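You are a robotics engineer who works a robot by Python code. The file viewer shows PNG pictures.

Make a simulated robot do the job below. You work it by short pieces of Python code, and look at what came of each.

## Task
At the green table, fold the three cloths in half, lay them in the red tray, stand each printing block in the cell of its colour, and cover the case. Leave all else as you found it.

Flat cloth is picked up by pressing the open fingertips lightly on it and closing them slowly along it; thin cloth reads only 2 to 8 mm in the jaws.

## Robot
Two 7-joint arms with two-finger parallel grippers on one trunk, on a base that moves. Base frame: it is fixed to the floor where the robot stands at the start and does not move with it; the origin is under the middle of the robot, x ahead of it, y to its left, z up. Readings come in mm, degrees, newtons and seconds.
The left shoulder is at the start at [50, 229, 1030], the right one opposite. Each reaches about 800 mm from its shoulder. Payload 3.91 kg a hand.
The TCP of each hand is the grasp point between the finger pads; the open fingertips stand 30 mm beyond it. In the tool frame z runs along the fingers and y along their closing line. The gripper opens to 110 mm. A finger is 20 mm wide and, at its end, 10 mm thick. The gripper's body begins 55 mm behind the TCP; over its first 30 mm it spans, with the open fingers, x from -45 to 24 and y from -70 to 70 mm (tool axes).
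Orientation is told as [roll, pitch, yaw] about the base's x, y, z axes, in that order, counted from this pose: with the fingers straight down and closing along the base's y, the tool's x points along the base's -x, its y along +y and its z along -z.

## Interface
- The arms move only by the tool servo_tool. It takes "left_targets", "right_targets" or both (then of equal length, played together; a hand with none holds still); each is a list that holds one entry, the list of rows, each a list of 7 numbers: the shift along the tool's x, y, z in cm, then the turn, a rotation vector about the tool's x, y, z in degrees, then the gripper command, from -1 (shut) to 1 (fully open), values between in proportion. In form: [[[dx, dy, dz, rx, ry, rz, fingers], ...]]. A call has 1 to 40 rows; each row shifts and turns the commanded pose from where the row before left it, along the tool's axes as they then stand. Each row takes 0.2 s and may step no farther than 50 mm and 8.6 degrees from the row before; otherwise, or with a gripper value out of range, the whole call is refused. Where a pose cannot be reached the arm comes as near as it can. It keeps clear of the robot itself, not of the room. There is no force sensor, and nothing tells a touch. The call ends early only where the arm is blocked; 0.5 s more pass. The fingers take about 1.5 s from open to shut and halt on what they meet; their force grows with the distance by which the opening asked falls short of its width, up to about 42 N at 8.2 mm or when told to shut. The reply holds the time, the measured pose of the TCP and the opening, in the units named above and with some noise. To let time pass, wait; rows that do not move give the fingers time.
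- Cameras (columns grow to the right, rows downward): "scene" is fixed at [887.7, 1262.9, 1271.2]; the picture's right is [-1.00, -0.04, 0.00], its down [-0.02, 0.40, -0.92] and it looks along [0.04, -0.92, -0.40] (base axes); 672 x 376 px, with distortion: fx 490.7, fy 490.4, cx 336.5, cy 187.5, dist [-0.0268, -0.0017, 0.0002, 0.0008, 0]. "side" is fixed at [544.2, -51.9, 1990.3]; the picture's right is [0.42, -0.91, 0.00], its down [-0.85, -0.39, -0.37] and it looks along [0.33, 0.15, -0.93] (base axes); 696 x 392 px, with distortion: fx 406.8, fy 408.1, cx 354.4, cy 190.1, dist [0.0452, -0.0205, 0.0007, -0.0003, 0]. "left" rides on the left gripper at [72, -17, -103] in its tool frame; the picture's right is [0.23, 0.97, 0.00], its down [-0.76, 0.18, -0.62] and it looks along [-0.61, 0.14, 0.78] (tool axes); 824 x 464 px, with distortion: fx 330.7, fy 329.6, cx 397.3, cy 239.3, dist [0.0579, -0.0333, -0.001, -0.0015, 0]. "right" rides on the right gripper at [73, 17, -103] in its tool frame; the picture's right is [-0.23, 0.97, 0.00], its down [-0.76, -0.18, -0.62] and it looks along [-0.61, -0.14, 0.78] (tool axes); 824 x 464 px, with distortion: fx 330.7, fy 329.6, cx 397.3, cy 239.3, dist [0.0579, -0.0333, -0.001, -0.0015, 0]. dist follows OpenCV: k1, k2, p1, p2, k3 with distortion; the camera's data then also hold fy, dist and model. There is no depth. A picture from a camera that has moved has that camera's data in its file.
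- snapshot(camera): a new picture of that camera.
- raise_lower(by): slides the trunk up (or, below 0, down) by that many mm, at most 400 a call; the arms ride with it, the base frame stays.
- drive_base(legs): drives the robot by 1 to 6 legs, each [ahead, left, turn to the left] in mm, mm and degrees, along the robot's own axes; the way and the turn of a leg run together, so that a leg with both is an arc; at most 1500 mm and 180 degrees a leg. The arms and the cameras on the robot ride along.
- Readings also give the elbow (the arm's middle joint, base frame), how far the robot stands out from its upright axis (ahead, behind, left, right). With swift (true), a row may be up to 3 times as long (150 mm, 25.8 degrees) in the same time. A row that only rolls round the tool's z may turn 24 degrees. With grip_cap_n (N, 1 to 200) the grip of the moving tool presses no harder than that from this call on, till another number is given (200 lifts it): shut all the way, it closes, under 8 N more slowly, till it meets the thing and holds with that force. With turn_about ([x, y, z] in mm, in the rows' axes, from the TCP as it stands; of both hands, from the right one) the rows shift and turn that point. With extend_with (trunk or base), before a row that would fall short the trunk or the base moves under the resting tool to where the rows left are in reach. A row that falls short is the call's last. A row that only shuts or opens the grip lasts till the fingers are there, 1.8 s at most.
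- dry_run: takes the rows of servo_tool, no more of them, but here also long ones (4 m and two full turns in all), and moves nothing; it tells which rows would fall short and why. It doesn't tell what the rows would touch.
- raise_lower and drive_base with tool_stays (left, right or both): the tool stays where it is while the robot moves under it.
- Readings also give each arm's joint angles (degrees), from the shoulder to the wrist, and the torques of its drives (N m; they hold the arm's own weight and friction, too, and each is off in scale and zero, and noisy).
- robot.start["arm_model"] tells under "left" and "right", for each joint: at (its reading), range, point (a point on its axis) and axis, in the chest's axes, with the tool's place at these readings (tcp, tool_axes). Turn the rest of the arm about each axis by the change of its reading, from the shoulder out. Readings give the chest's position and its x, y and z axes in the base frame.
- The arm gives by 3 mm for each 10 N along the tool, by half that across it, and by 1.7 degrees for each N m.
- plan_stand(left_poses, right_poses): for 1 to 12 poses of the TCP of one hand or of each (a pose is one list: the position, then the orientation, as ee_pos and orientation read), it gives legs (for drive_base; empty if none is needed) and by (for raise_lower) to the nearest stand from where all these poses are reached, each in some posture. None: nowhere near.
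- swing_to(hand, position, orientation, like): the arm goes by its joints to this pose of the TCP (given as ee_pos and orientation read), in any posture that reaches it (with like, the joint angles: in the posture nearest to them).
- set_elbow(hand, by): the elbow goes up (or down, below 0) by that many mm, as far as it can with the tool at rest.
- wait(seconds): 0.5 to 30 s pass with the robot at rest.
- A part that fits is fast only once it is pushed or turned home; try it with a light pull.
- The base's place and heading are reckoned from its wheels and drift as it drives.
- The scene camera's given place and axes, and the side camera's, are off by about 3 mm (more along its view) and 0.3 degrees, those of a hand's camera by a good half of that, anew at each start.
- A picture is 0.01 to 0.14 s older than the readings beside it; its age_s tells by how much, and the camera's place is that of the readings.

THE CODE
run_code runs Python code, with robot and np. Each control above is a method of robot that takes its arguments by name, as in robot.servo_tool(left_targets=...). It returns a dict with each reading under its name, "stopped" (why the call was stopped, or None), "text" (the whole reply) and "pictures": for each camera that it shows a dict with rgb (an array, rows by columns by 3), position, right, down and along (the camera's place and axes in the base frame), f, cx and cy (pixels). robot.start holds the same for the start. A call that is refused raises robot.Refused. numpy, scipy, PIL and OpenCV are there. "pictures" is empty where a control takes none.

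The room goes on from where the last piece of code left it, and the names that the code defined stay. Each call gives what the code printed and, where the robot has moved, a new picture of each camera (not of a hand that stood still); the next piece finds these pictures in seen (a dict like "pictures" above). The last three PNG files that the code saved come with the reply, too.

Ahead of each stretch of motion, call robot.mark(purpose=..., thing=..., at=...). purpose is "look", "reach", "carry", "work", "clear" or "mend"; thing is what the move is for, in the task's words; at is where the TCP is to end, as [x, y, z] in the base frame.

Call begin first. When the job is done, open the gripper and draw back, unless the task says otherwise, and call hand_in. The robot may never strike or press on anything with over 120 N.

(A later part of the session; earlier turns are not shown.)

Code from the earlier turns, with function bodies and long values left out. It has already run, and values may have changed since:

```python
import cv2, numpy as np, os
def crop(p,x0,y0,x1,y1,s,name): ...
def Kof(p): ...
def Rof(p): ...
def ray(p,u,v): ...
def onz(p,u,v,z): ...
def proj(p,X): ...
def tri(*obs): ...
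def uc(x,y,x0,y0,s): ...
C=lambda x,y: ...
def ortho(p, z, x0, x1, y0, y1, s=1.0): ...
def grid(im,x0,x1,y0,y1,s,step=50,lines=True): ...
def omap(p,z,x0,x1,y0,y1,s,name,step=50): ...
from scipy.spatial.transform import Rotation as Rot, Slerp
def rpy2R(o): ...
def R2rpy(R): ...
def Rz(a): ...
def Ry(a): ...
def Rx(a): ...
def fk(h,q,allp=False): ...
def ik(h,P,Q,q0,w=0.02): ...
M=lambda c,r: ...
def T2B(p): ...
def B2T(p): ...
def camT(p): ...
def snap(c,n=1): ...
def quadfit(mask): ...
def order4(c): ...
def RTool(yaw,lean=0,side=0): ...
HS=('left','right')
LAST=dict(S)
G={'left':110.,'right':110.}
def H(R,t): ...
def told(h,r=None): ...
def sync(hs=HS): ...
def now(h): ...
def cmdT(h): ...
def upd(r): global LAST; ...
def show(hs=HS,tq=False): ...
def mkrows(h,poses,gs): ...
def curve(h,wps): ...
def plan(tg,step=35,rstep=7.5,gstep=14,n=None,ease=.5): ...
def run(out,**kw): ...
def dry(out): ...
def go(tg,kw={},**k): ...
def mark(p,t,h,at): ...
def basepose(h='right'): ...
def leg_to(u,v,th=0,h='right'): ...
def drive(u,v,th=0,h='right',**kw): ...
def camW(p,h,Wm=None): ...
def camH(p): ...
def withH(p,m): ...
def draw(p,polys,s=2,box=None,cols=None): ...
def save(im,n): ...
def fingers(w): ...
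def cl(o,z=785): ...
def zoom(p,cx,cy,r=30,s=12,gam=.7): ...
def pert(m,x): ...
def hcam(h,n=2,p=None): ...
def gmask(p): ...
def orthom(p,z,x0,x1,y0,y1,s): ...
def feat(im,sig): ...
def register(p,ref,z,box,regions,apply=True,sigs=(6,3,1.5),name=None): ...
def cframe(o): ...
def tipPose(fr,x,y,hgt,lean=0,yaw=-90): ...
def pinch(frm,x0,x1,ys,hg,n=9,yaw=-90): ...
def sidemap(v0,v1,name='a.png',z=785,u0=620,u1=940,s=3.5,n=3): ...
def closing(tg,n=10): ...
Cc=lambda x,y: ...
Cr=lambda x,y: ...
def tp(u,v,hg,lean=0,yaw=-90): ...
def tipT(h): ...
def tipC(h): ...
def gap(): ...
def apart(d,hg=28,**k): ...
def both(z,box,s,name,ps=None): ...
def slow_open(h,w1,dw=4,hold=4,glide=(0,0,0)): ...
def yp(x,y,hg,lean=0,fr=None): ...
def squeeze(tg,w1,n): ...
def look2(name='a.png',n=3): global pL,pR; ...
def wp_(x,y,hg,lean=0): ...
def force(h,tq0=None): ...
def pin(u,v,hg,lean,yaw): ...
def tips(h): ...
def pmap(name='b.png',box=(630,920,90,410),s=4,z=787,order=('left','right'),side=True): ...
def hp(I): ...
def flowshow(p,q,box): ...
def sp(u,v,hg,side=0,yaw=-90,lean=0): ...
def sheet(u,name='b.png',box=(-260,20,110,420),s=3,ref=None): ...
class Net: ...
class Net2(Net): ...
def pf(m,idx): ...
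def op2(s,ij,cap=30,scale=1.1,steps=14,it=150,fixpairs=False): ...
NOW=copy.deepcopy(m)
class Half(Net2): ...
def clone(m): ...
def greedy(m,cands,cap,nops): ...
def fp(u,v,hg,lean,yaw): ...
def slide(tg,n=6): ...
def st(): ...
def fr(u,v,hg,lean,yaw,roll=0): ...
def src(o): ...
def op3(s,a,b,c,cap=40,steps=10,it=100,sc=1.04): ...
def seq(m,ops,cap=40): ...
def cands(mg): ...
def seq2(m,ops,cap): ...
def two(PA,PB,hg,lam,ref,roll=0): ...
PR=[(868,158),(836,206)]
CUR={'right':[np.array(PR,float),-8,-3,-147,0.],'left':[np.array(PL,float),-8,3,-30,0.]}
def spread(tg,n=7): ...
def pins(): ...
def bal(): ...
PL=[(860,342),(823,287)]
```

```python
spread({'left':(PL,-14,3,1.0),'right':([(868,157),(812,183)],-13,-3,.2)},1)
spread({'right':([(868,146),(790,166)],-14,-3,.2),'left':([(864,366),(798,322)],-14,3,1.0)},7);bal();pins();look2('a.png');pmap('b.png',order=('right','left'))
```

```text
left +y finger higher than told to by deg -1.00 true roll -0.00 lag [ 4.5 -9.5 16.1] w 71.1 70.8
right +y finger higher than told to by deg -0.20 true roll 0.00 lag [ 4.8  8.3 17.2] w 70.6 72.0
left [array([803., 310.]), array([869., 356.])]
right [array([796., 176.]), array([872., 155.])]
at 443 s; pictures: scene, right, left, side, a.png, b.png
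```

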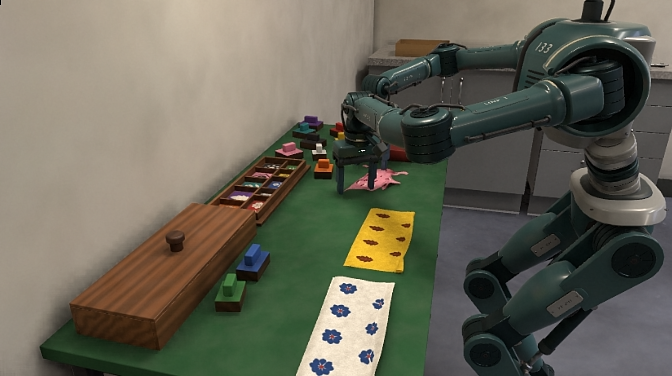

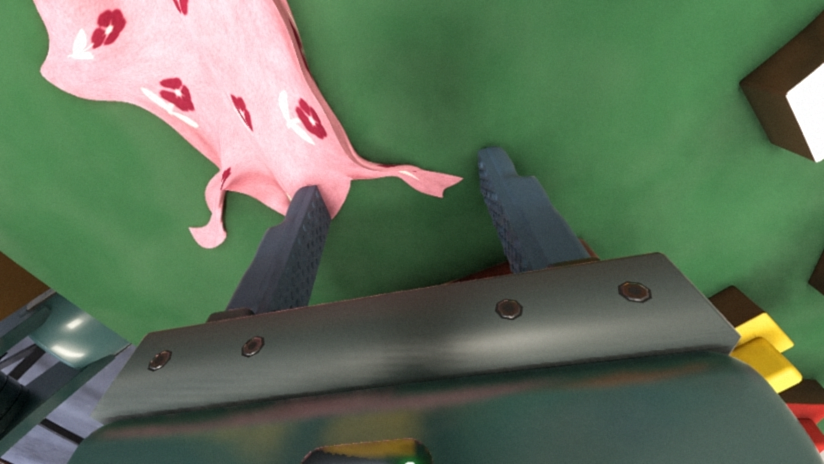

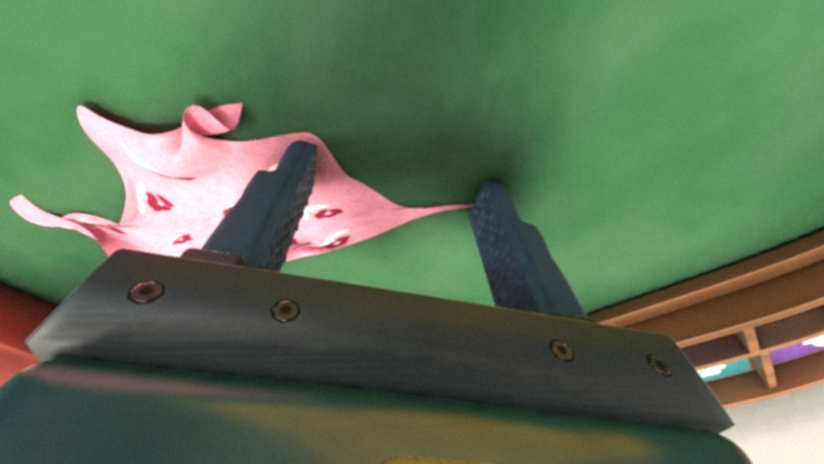

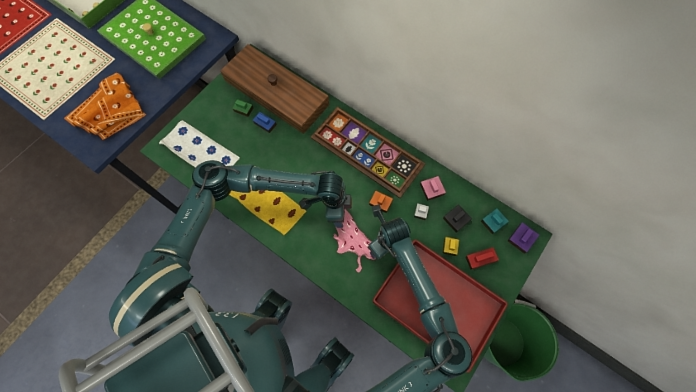

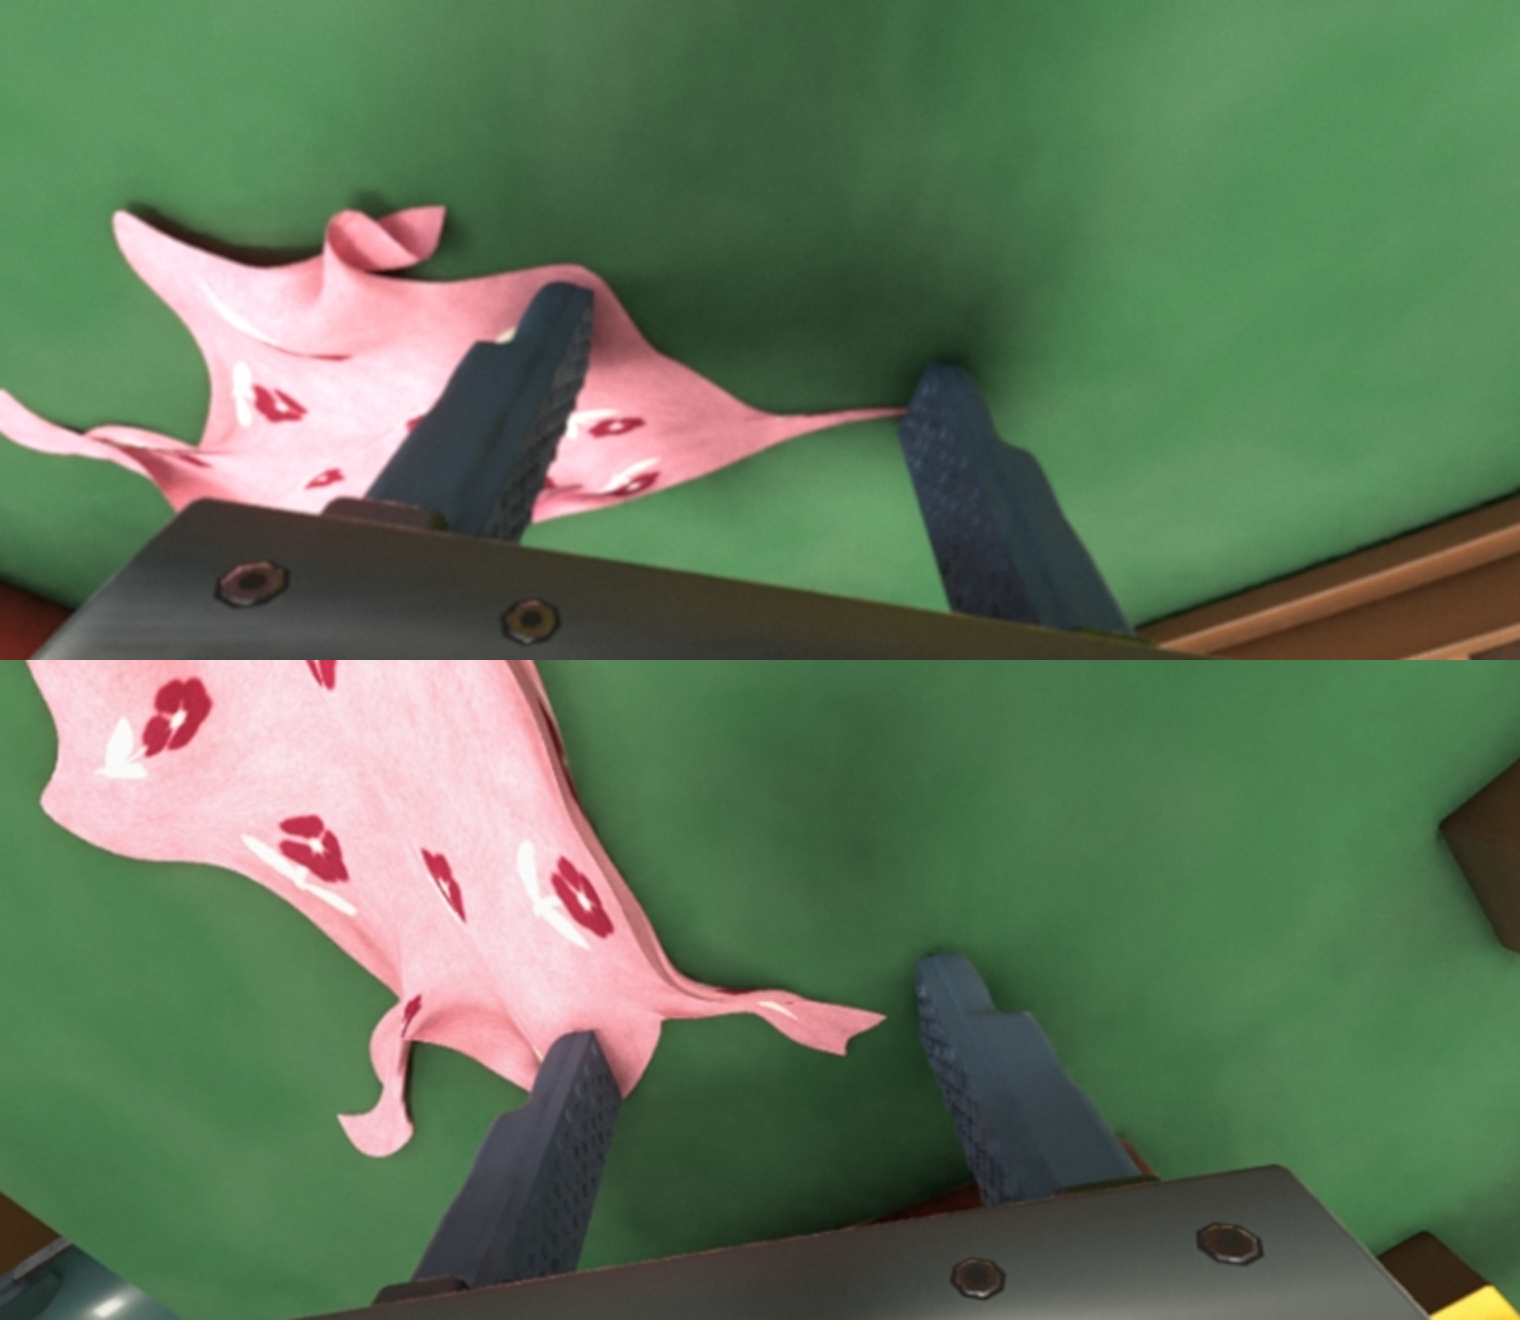

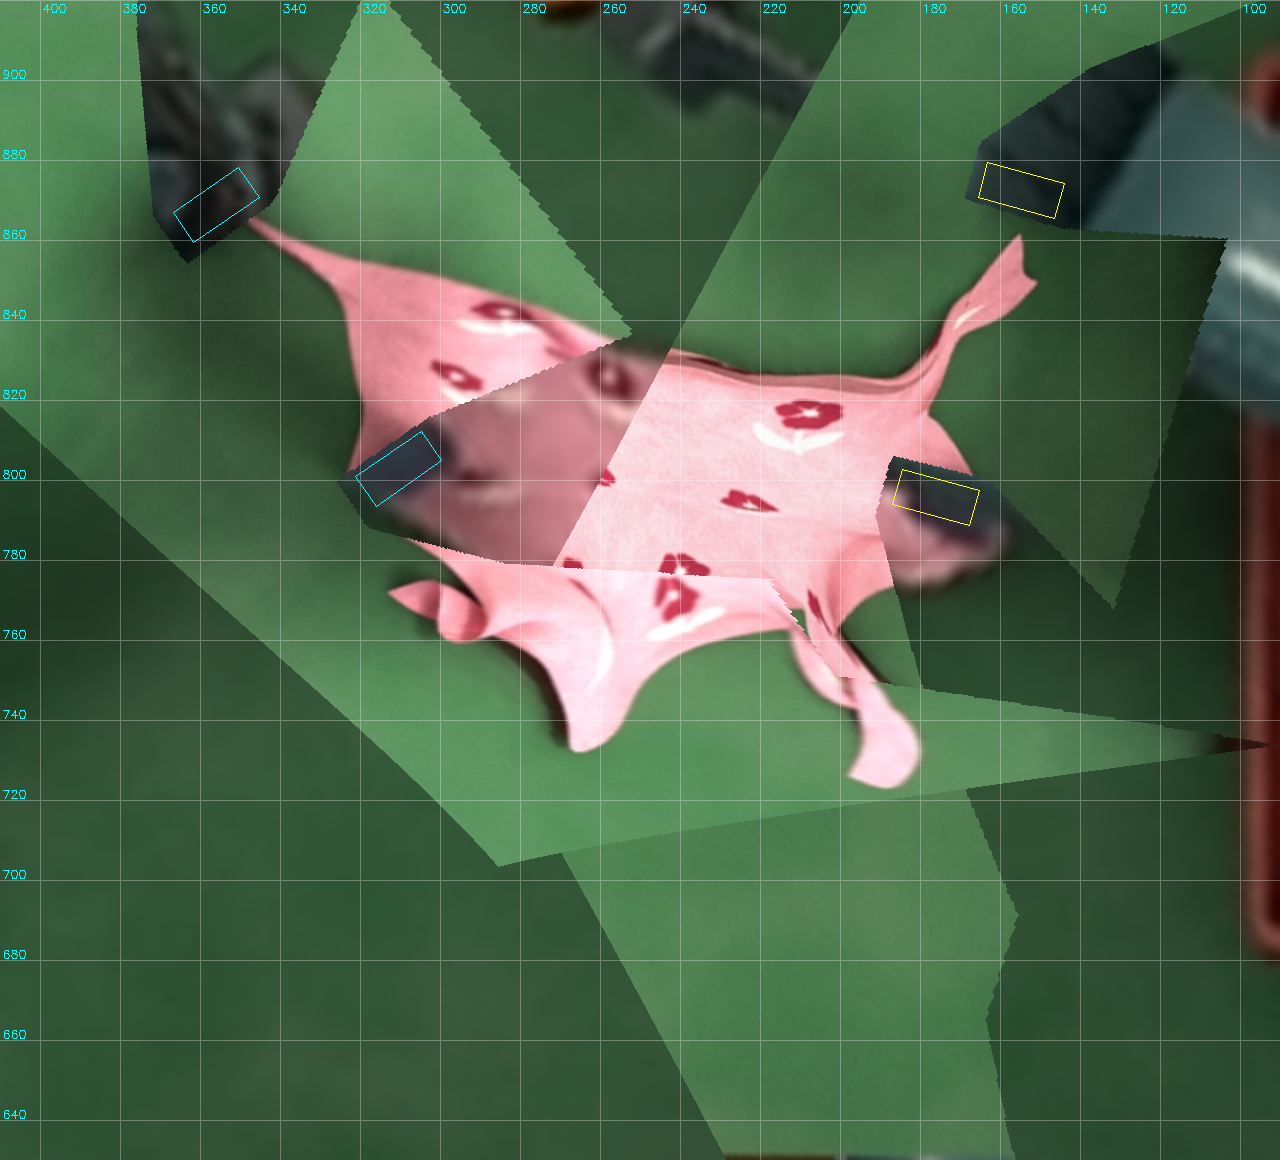

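```python
LM=[((0,250),(725,190)),((38,219),(768,206)),((38,156),(773,240)),((38,94),(776,266)),((0,110),(733,264)),((0,190),(762,218)),((100,219),(790,182)),((100,156),(795,223)),((100,94),(800,260)),((100,31),(803,292)),((162,219),(816,207)),((162,156),(826,236)),((162,94),(825,257)),((162,31),(826,296)),((225,94),(842,284)),((250,250),(860,155)),((250,110),(848,270)),((250,170),(843,215)),((250,0),(868,352)),((0,0),(765,312)),((125,250),(795,165)),((125,0),(800,324)),((60,250),(772,190)),((60,0),(780,298)),((190,0),(840,324)),((190,250),(822,178))]
S1=clone(NOW);S1.setx(np.array([a for a,b in LM],float),np.array([b for a,b in LM],float));S1.step(np.array([0]),S1.x[[0]],0)
U=[(0,3),(0,8),(11,3),(11,8)];V=[(3,0),(8,0),(3,11),(8,11)];U1=[(1,3),(1,8),(10,3),(10,8)];V1=[(3,1),(8,1),(3,10),(8,10)];VM=[(5,0),(5,11)]
rows=[]
for cap,ops in ((30,[('U',U),('V',V),('U',U),('V',V)]),(60,[('U',U),('V',V),('U',U),('V',V)]),(30,[('VM',VM),('U',U),('V',V),('U',U)]),(40,[('U1',U1),('V1',V1),('U',U),('V',V)])):
    rows.append(np.hstack([S1.img('now')]+seq2(S1,ops,cap)[1]))
save(np.vstack(rows),'a.png')
```

```text
at 443 s; pictures: a.png
```

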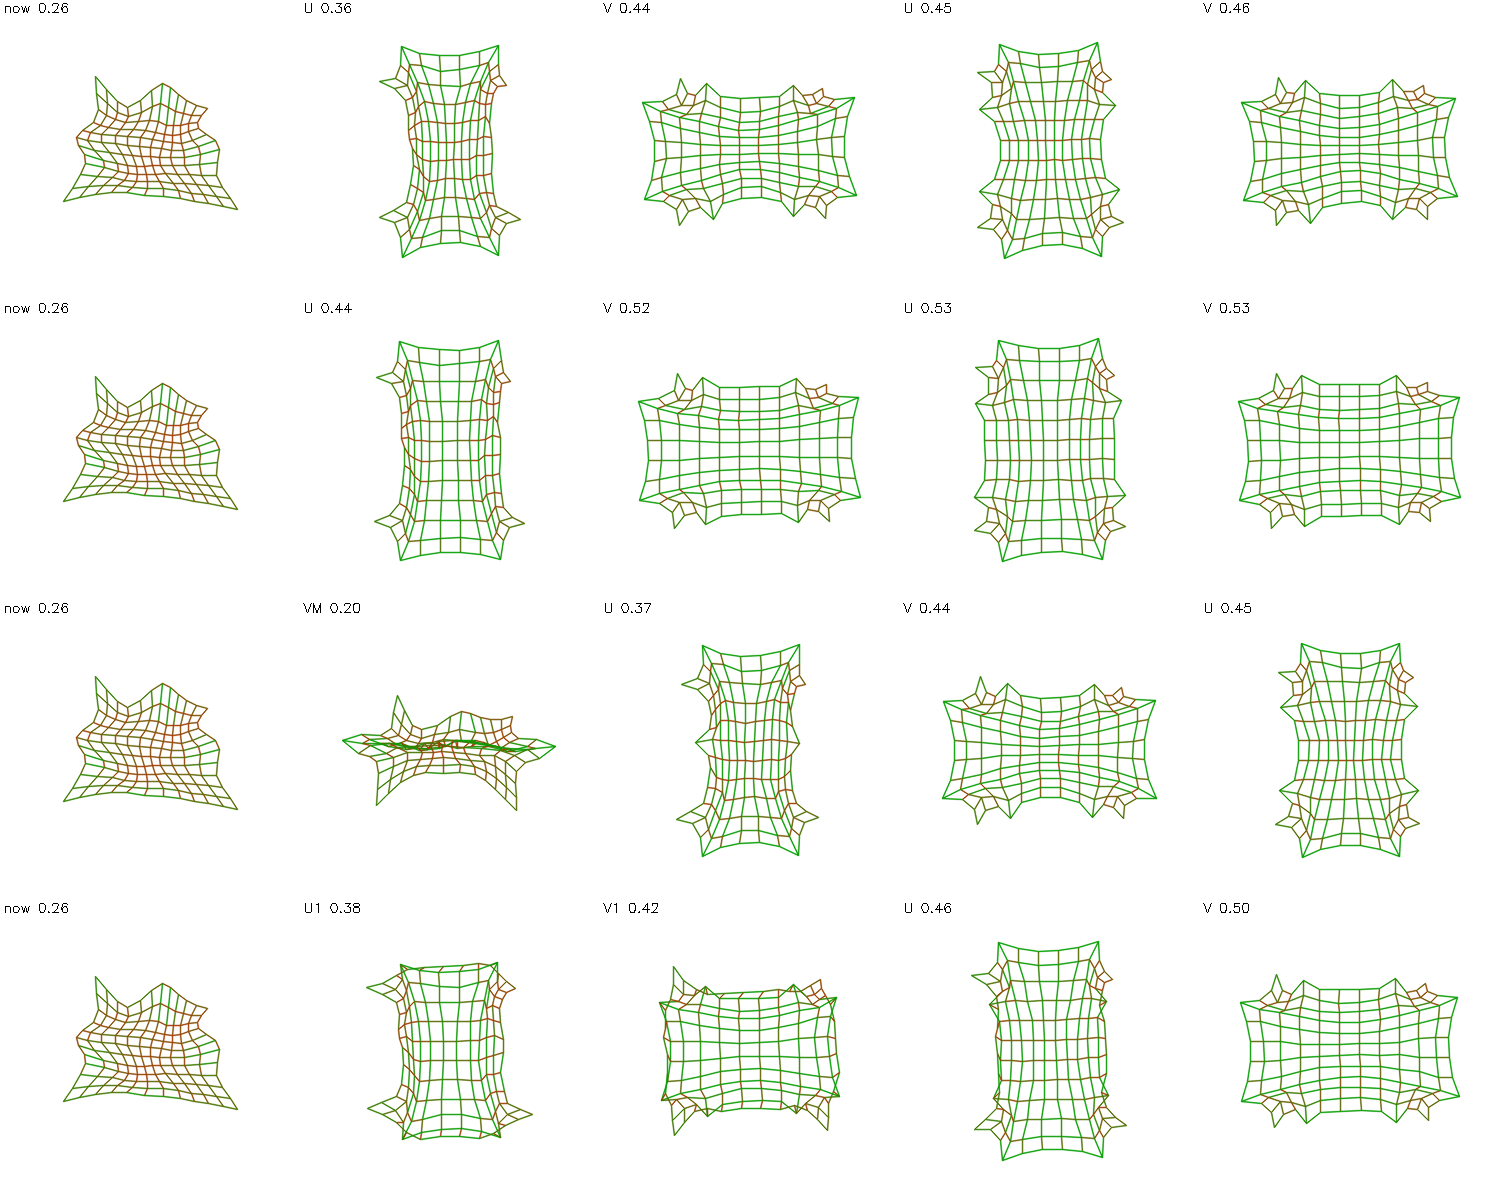

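```python
mark('mend','pink cloth','right',two((859,156),(793,177),-14,0,-105)[0])
go({'right':[two((872,155),(796,176),12,-3,-105),two((860,156),(793,177),15,0,-105)]},step=14)
look2('a.png');pmap('b.png',order=('left','right'),z=785)
```

```text
at 445 s; pictures: scene, right, side, a.png, b.png
```

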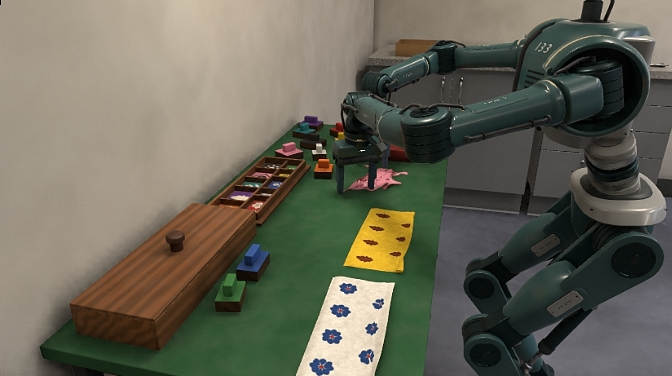

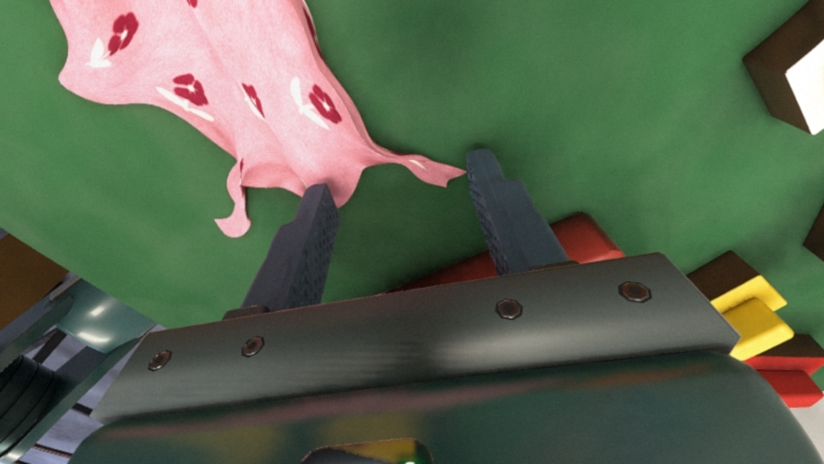

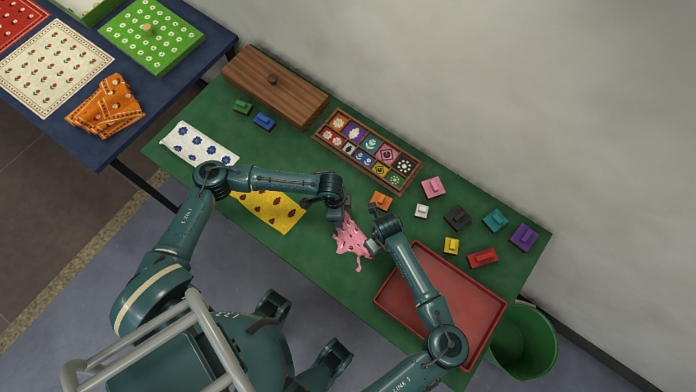

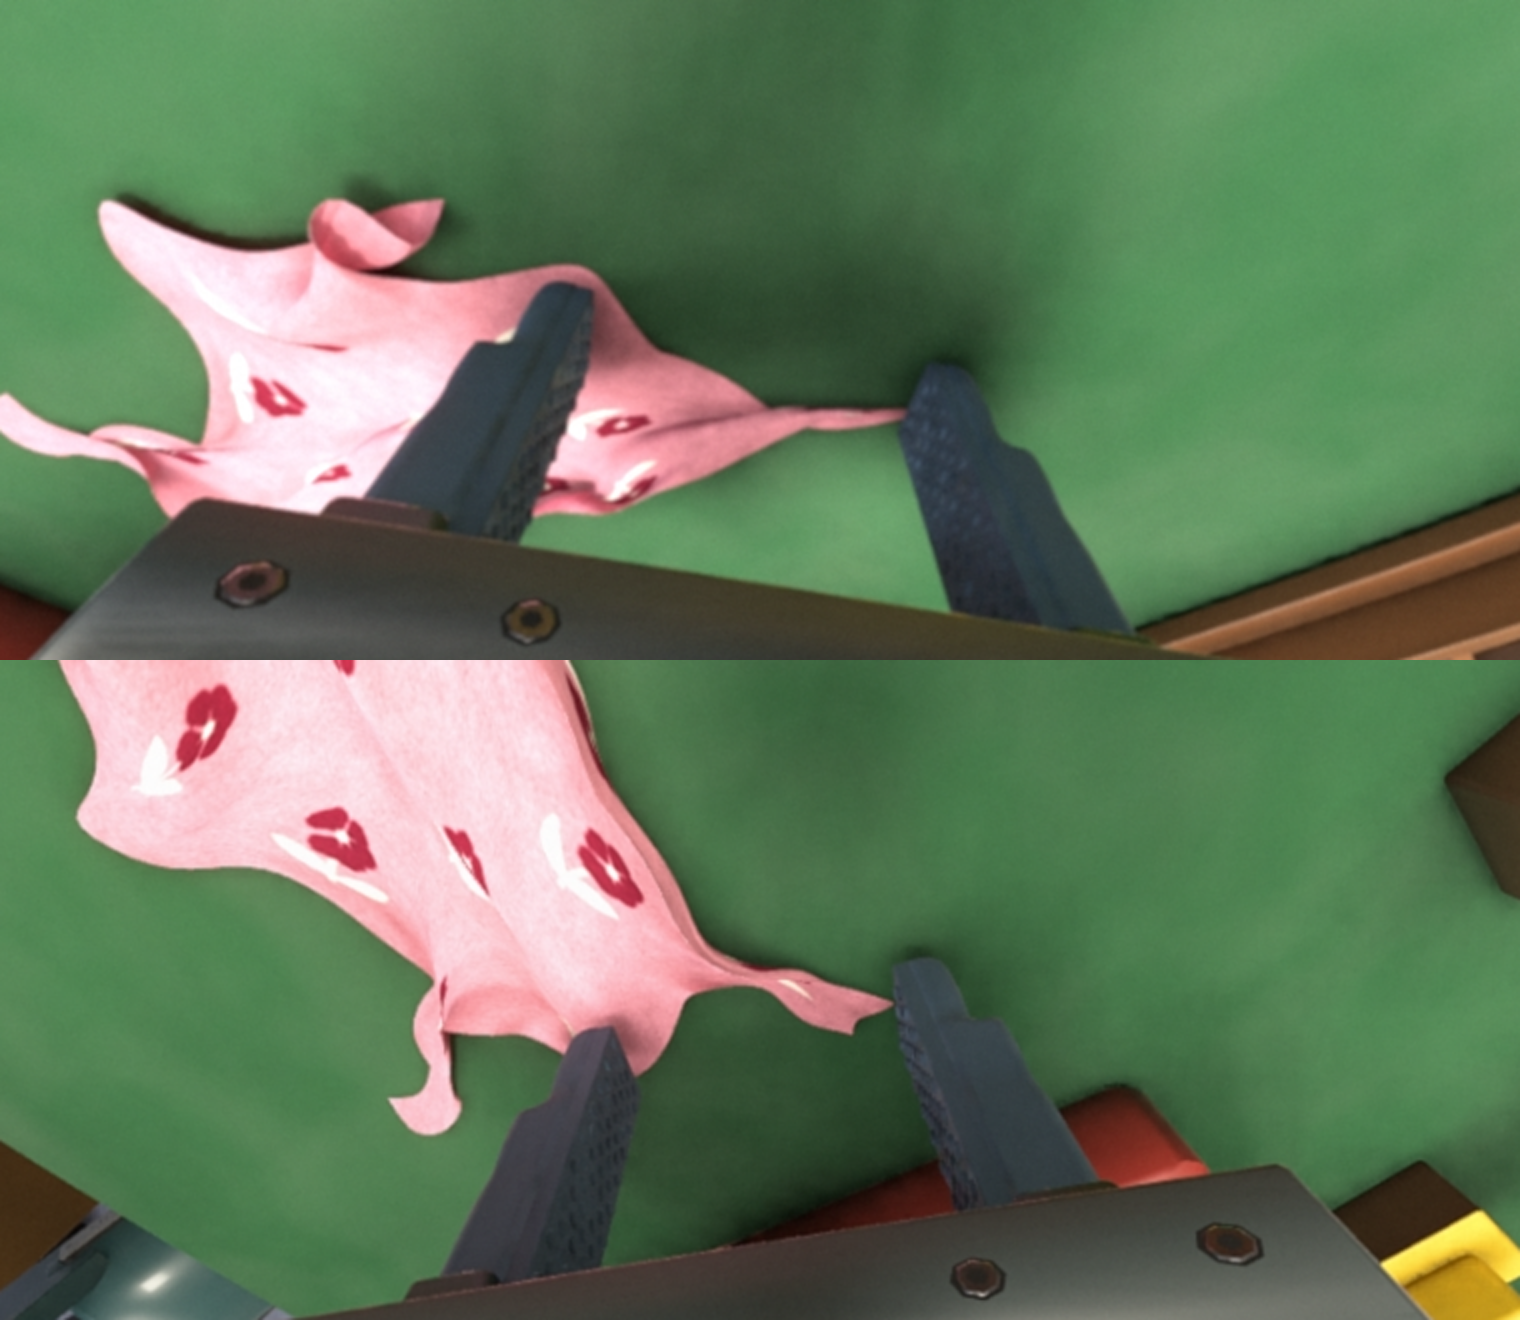

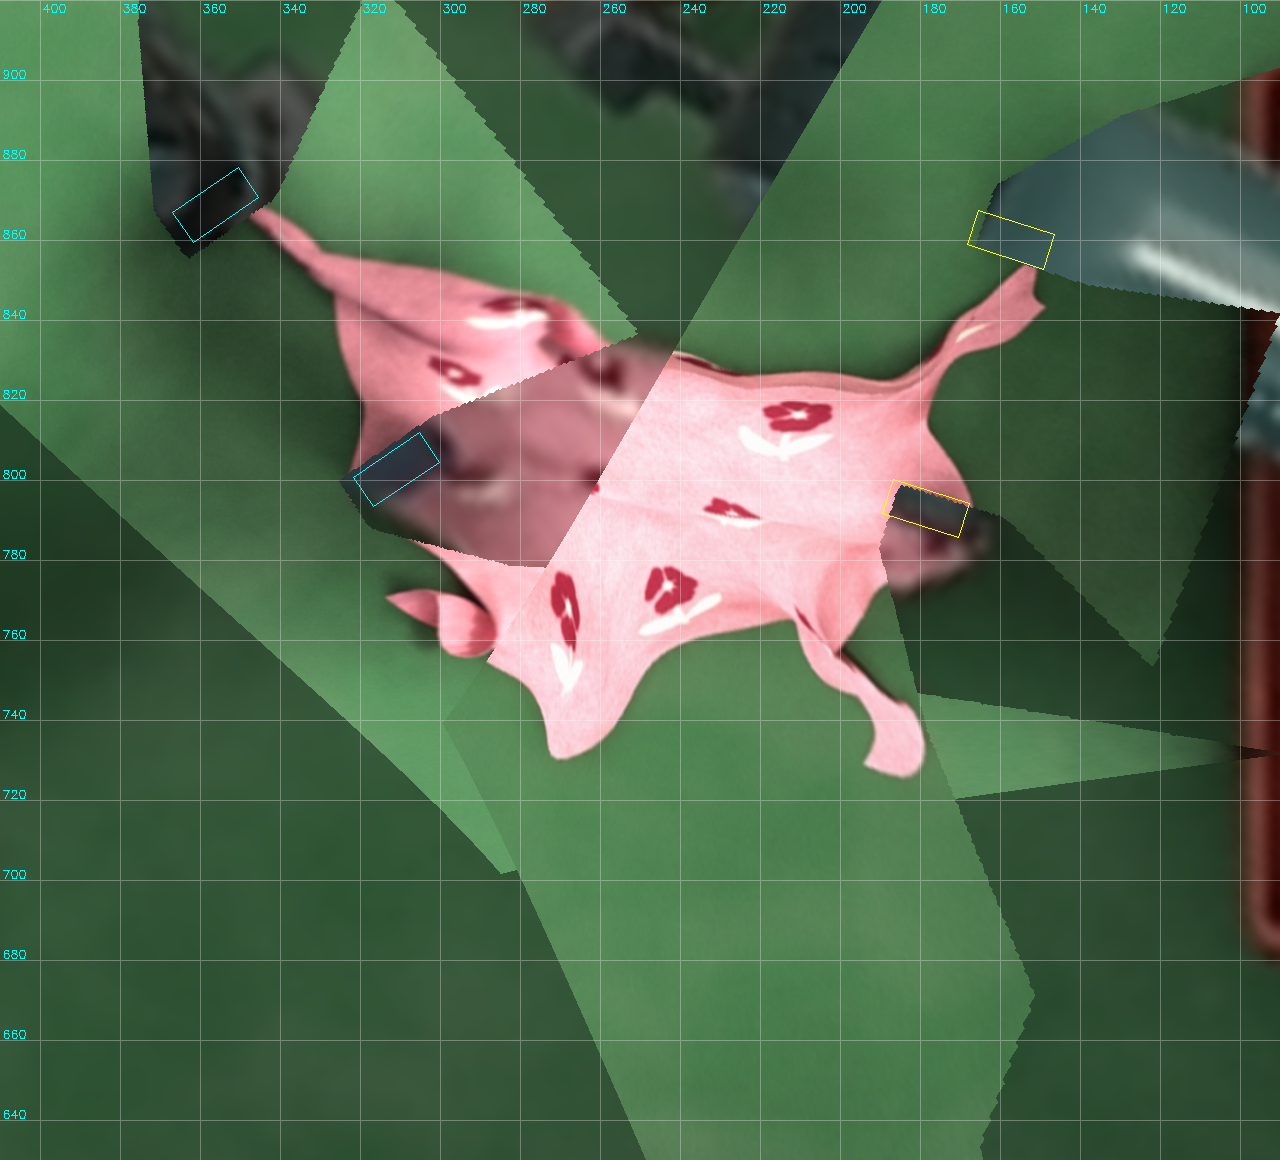

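```python
PR=[(851.5,154),(792,177)]
go({'right':[two(*PR,9,0,-110),two(*PR,-8,0,-110)],'left':[two((869,356),(803,310),2,3,-55,0),two((868,354),(803,310),16,0,-55)]},step=9)
CUR['right']=[np.array(PR,float),-8,0,-110,0.]
bal();pins();look2('a.png');pmap('b.png',order=('right','left'),z=785)
```

```text
left +y finger higher than told to by deg 0.00 true roll 0.00 lag [ 0.3  0.6 -0.2] w 69.7 70.0
right +y finger higher than told to by deg 0.00 true roll 0.00 lag [ 1.1  3.  11.3] w 55.2 55.3
left [array([803., 311.]), array([868., 355.])]
right [array([793., 180.]), array([853., 157.])]
at 447 s; pictures: scene, right, left, side, a.png, b.png
```

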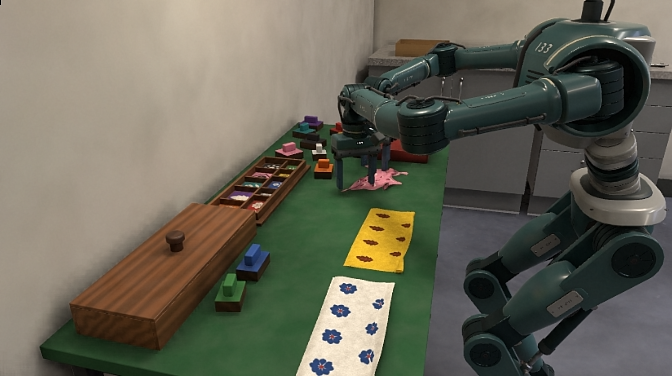

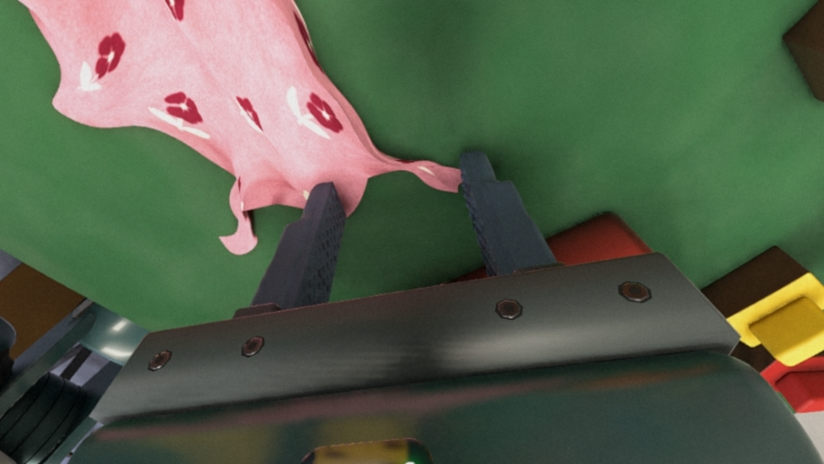

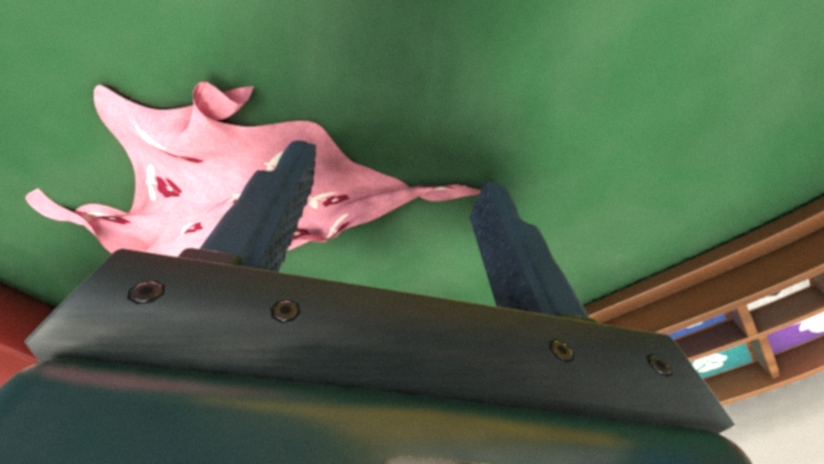

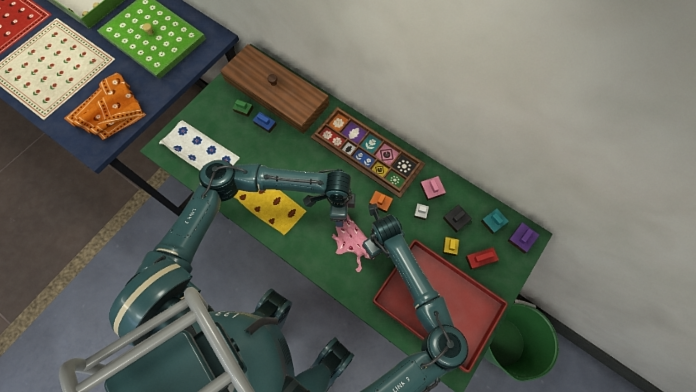

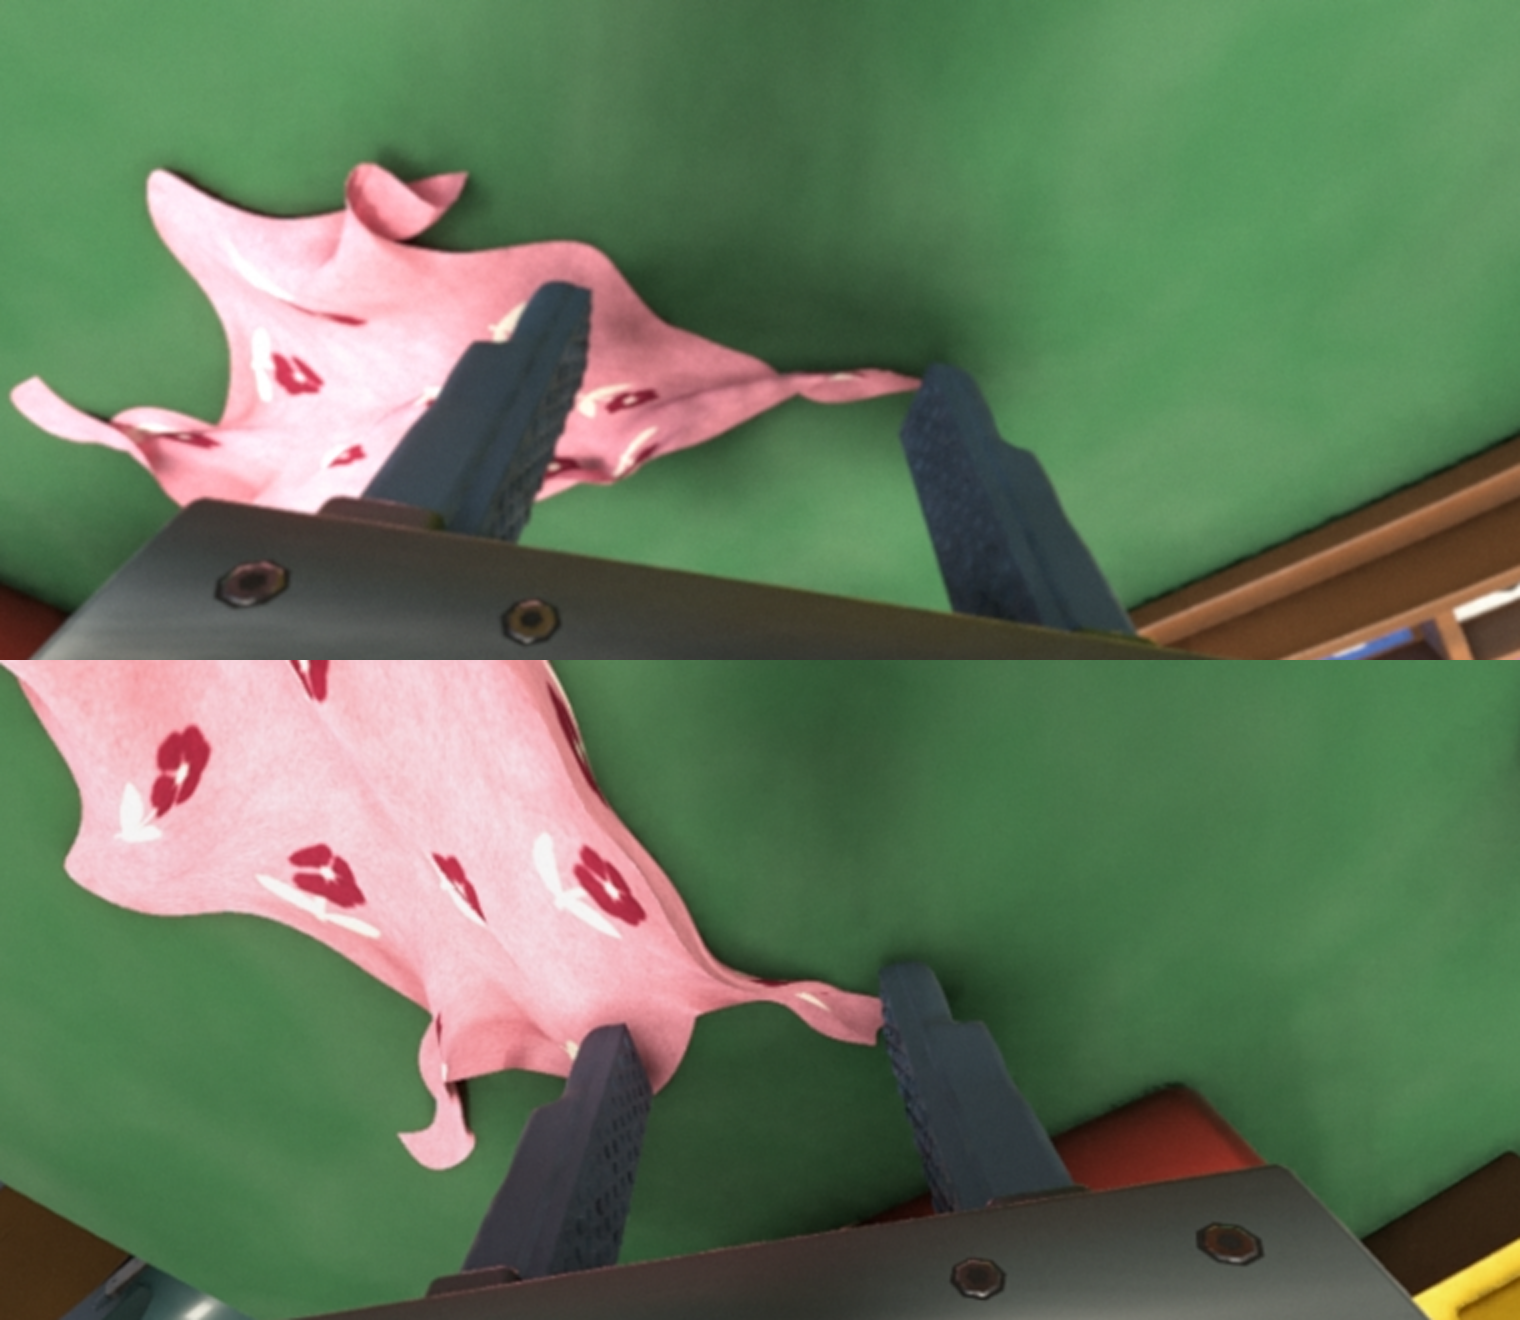

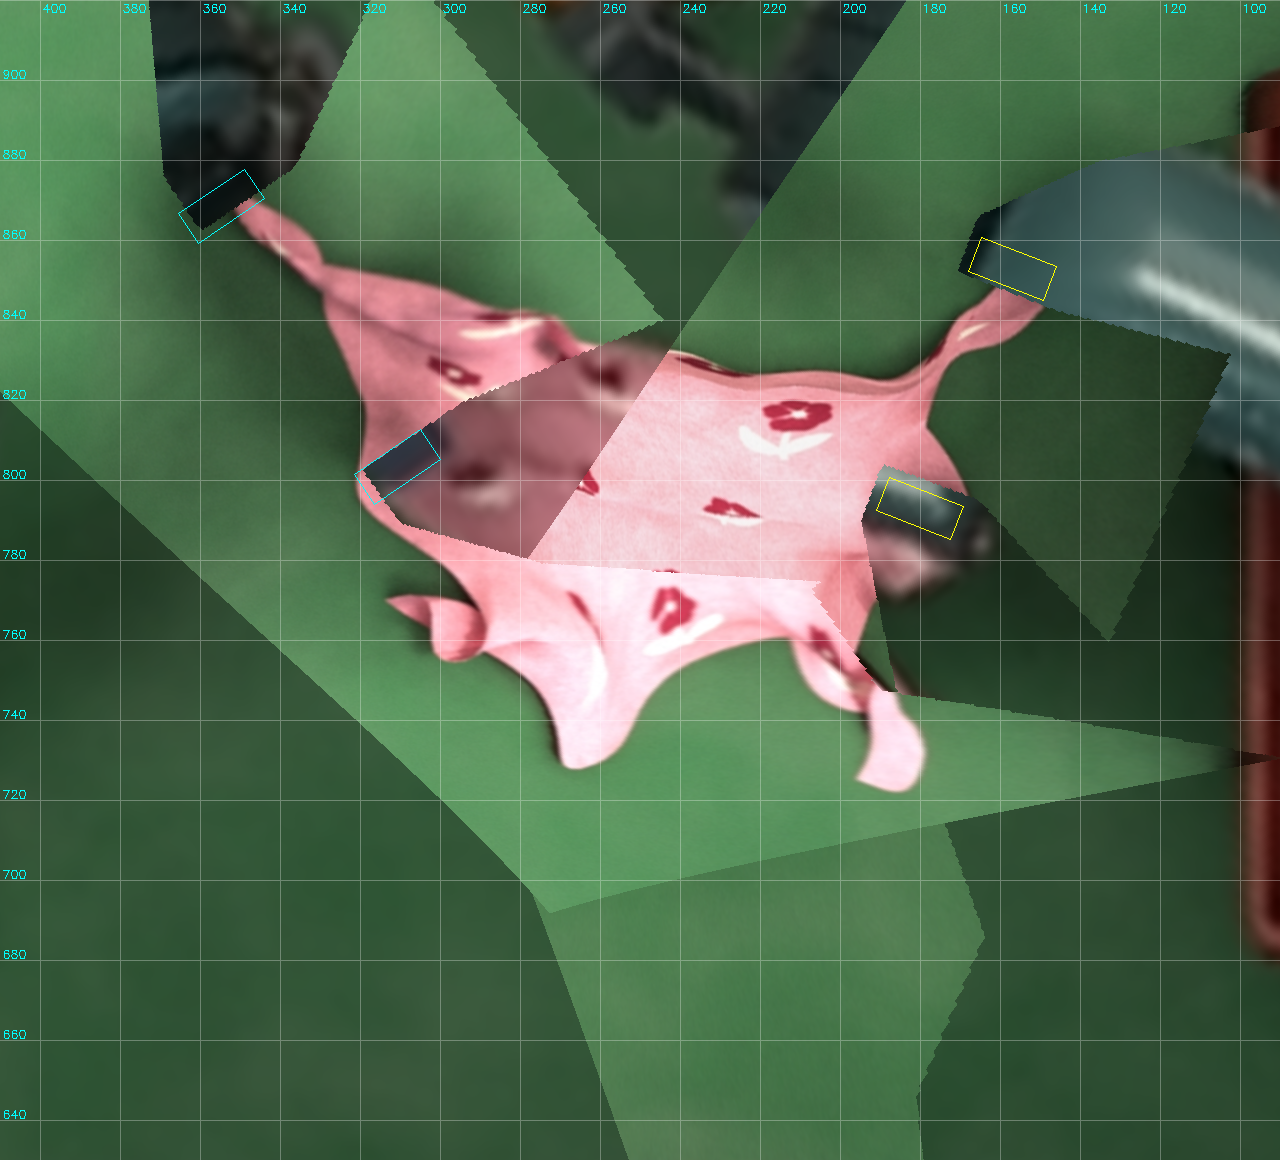

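```python
PL=[(870.5,355),(803,310)]
go({'left':[two(*PL,8,0,-55,.3),two(*PL,-10,0,-55,.3)]},step=9);CUR['left']=[np.array(PL,float),-10,0,-55,.3]
bal();look2('c.png')
spread({'right':([(862,138),(780,156)],-12,1,0),'left':([(874,380),(790,340)],-12,-1,.6)},7);bal();pins();look2('a.png');pmap('b.png',order=('right','left'),z=785)
```

```text
left +y finger higher than told to by deg 0.10 true roll 0.40 lag [ 0.4  0.3 12.7] w 72.5 72.6
right +y finger higher than told to by deg 0.10 true roll 0.10 lag [ 1.   2.9 11.4] w 55.2 55.3
left +y finger higher than told to by deg -0.40 true roll 0.20 lag [ 3.  -8.3 14. ] w 84.9 84.5
right +y finger higher than told to by deg -0.50 true roll -0.50 lag [ 2.7 11.7 15. ] w 75.7 75.5
left [array([793., 330.]), array([878., 371.])]
right [array([782., 169.]), array([865., 150.])]
at 450 s; pictures: scene, right, left, side, c.png, a.png, b.png
```

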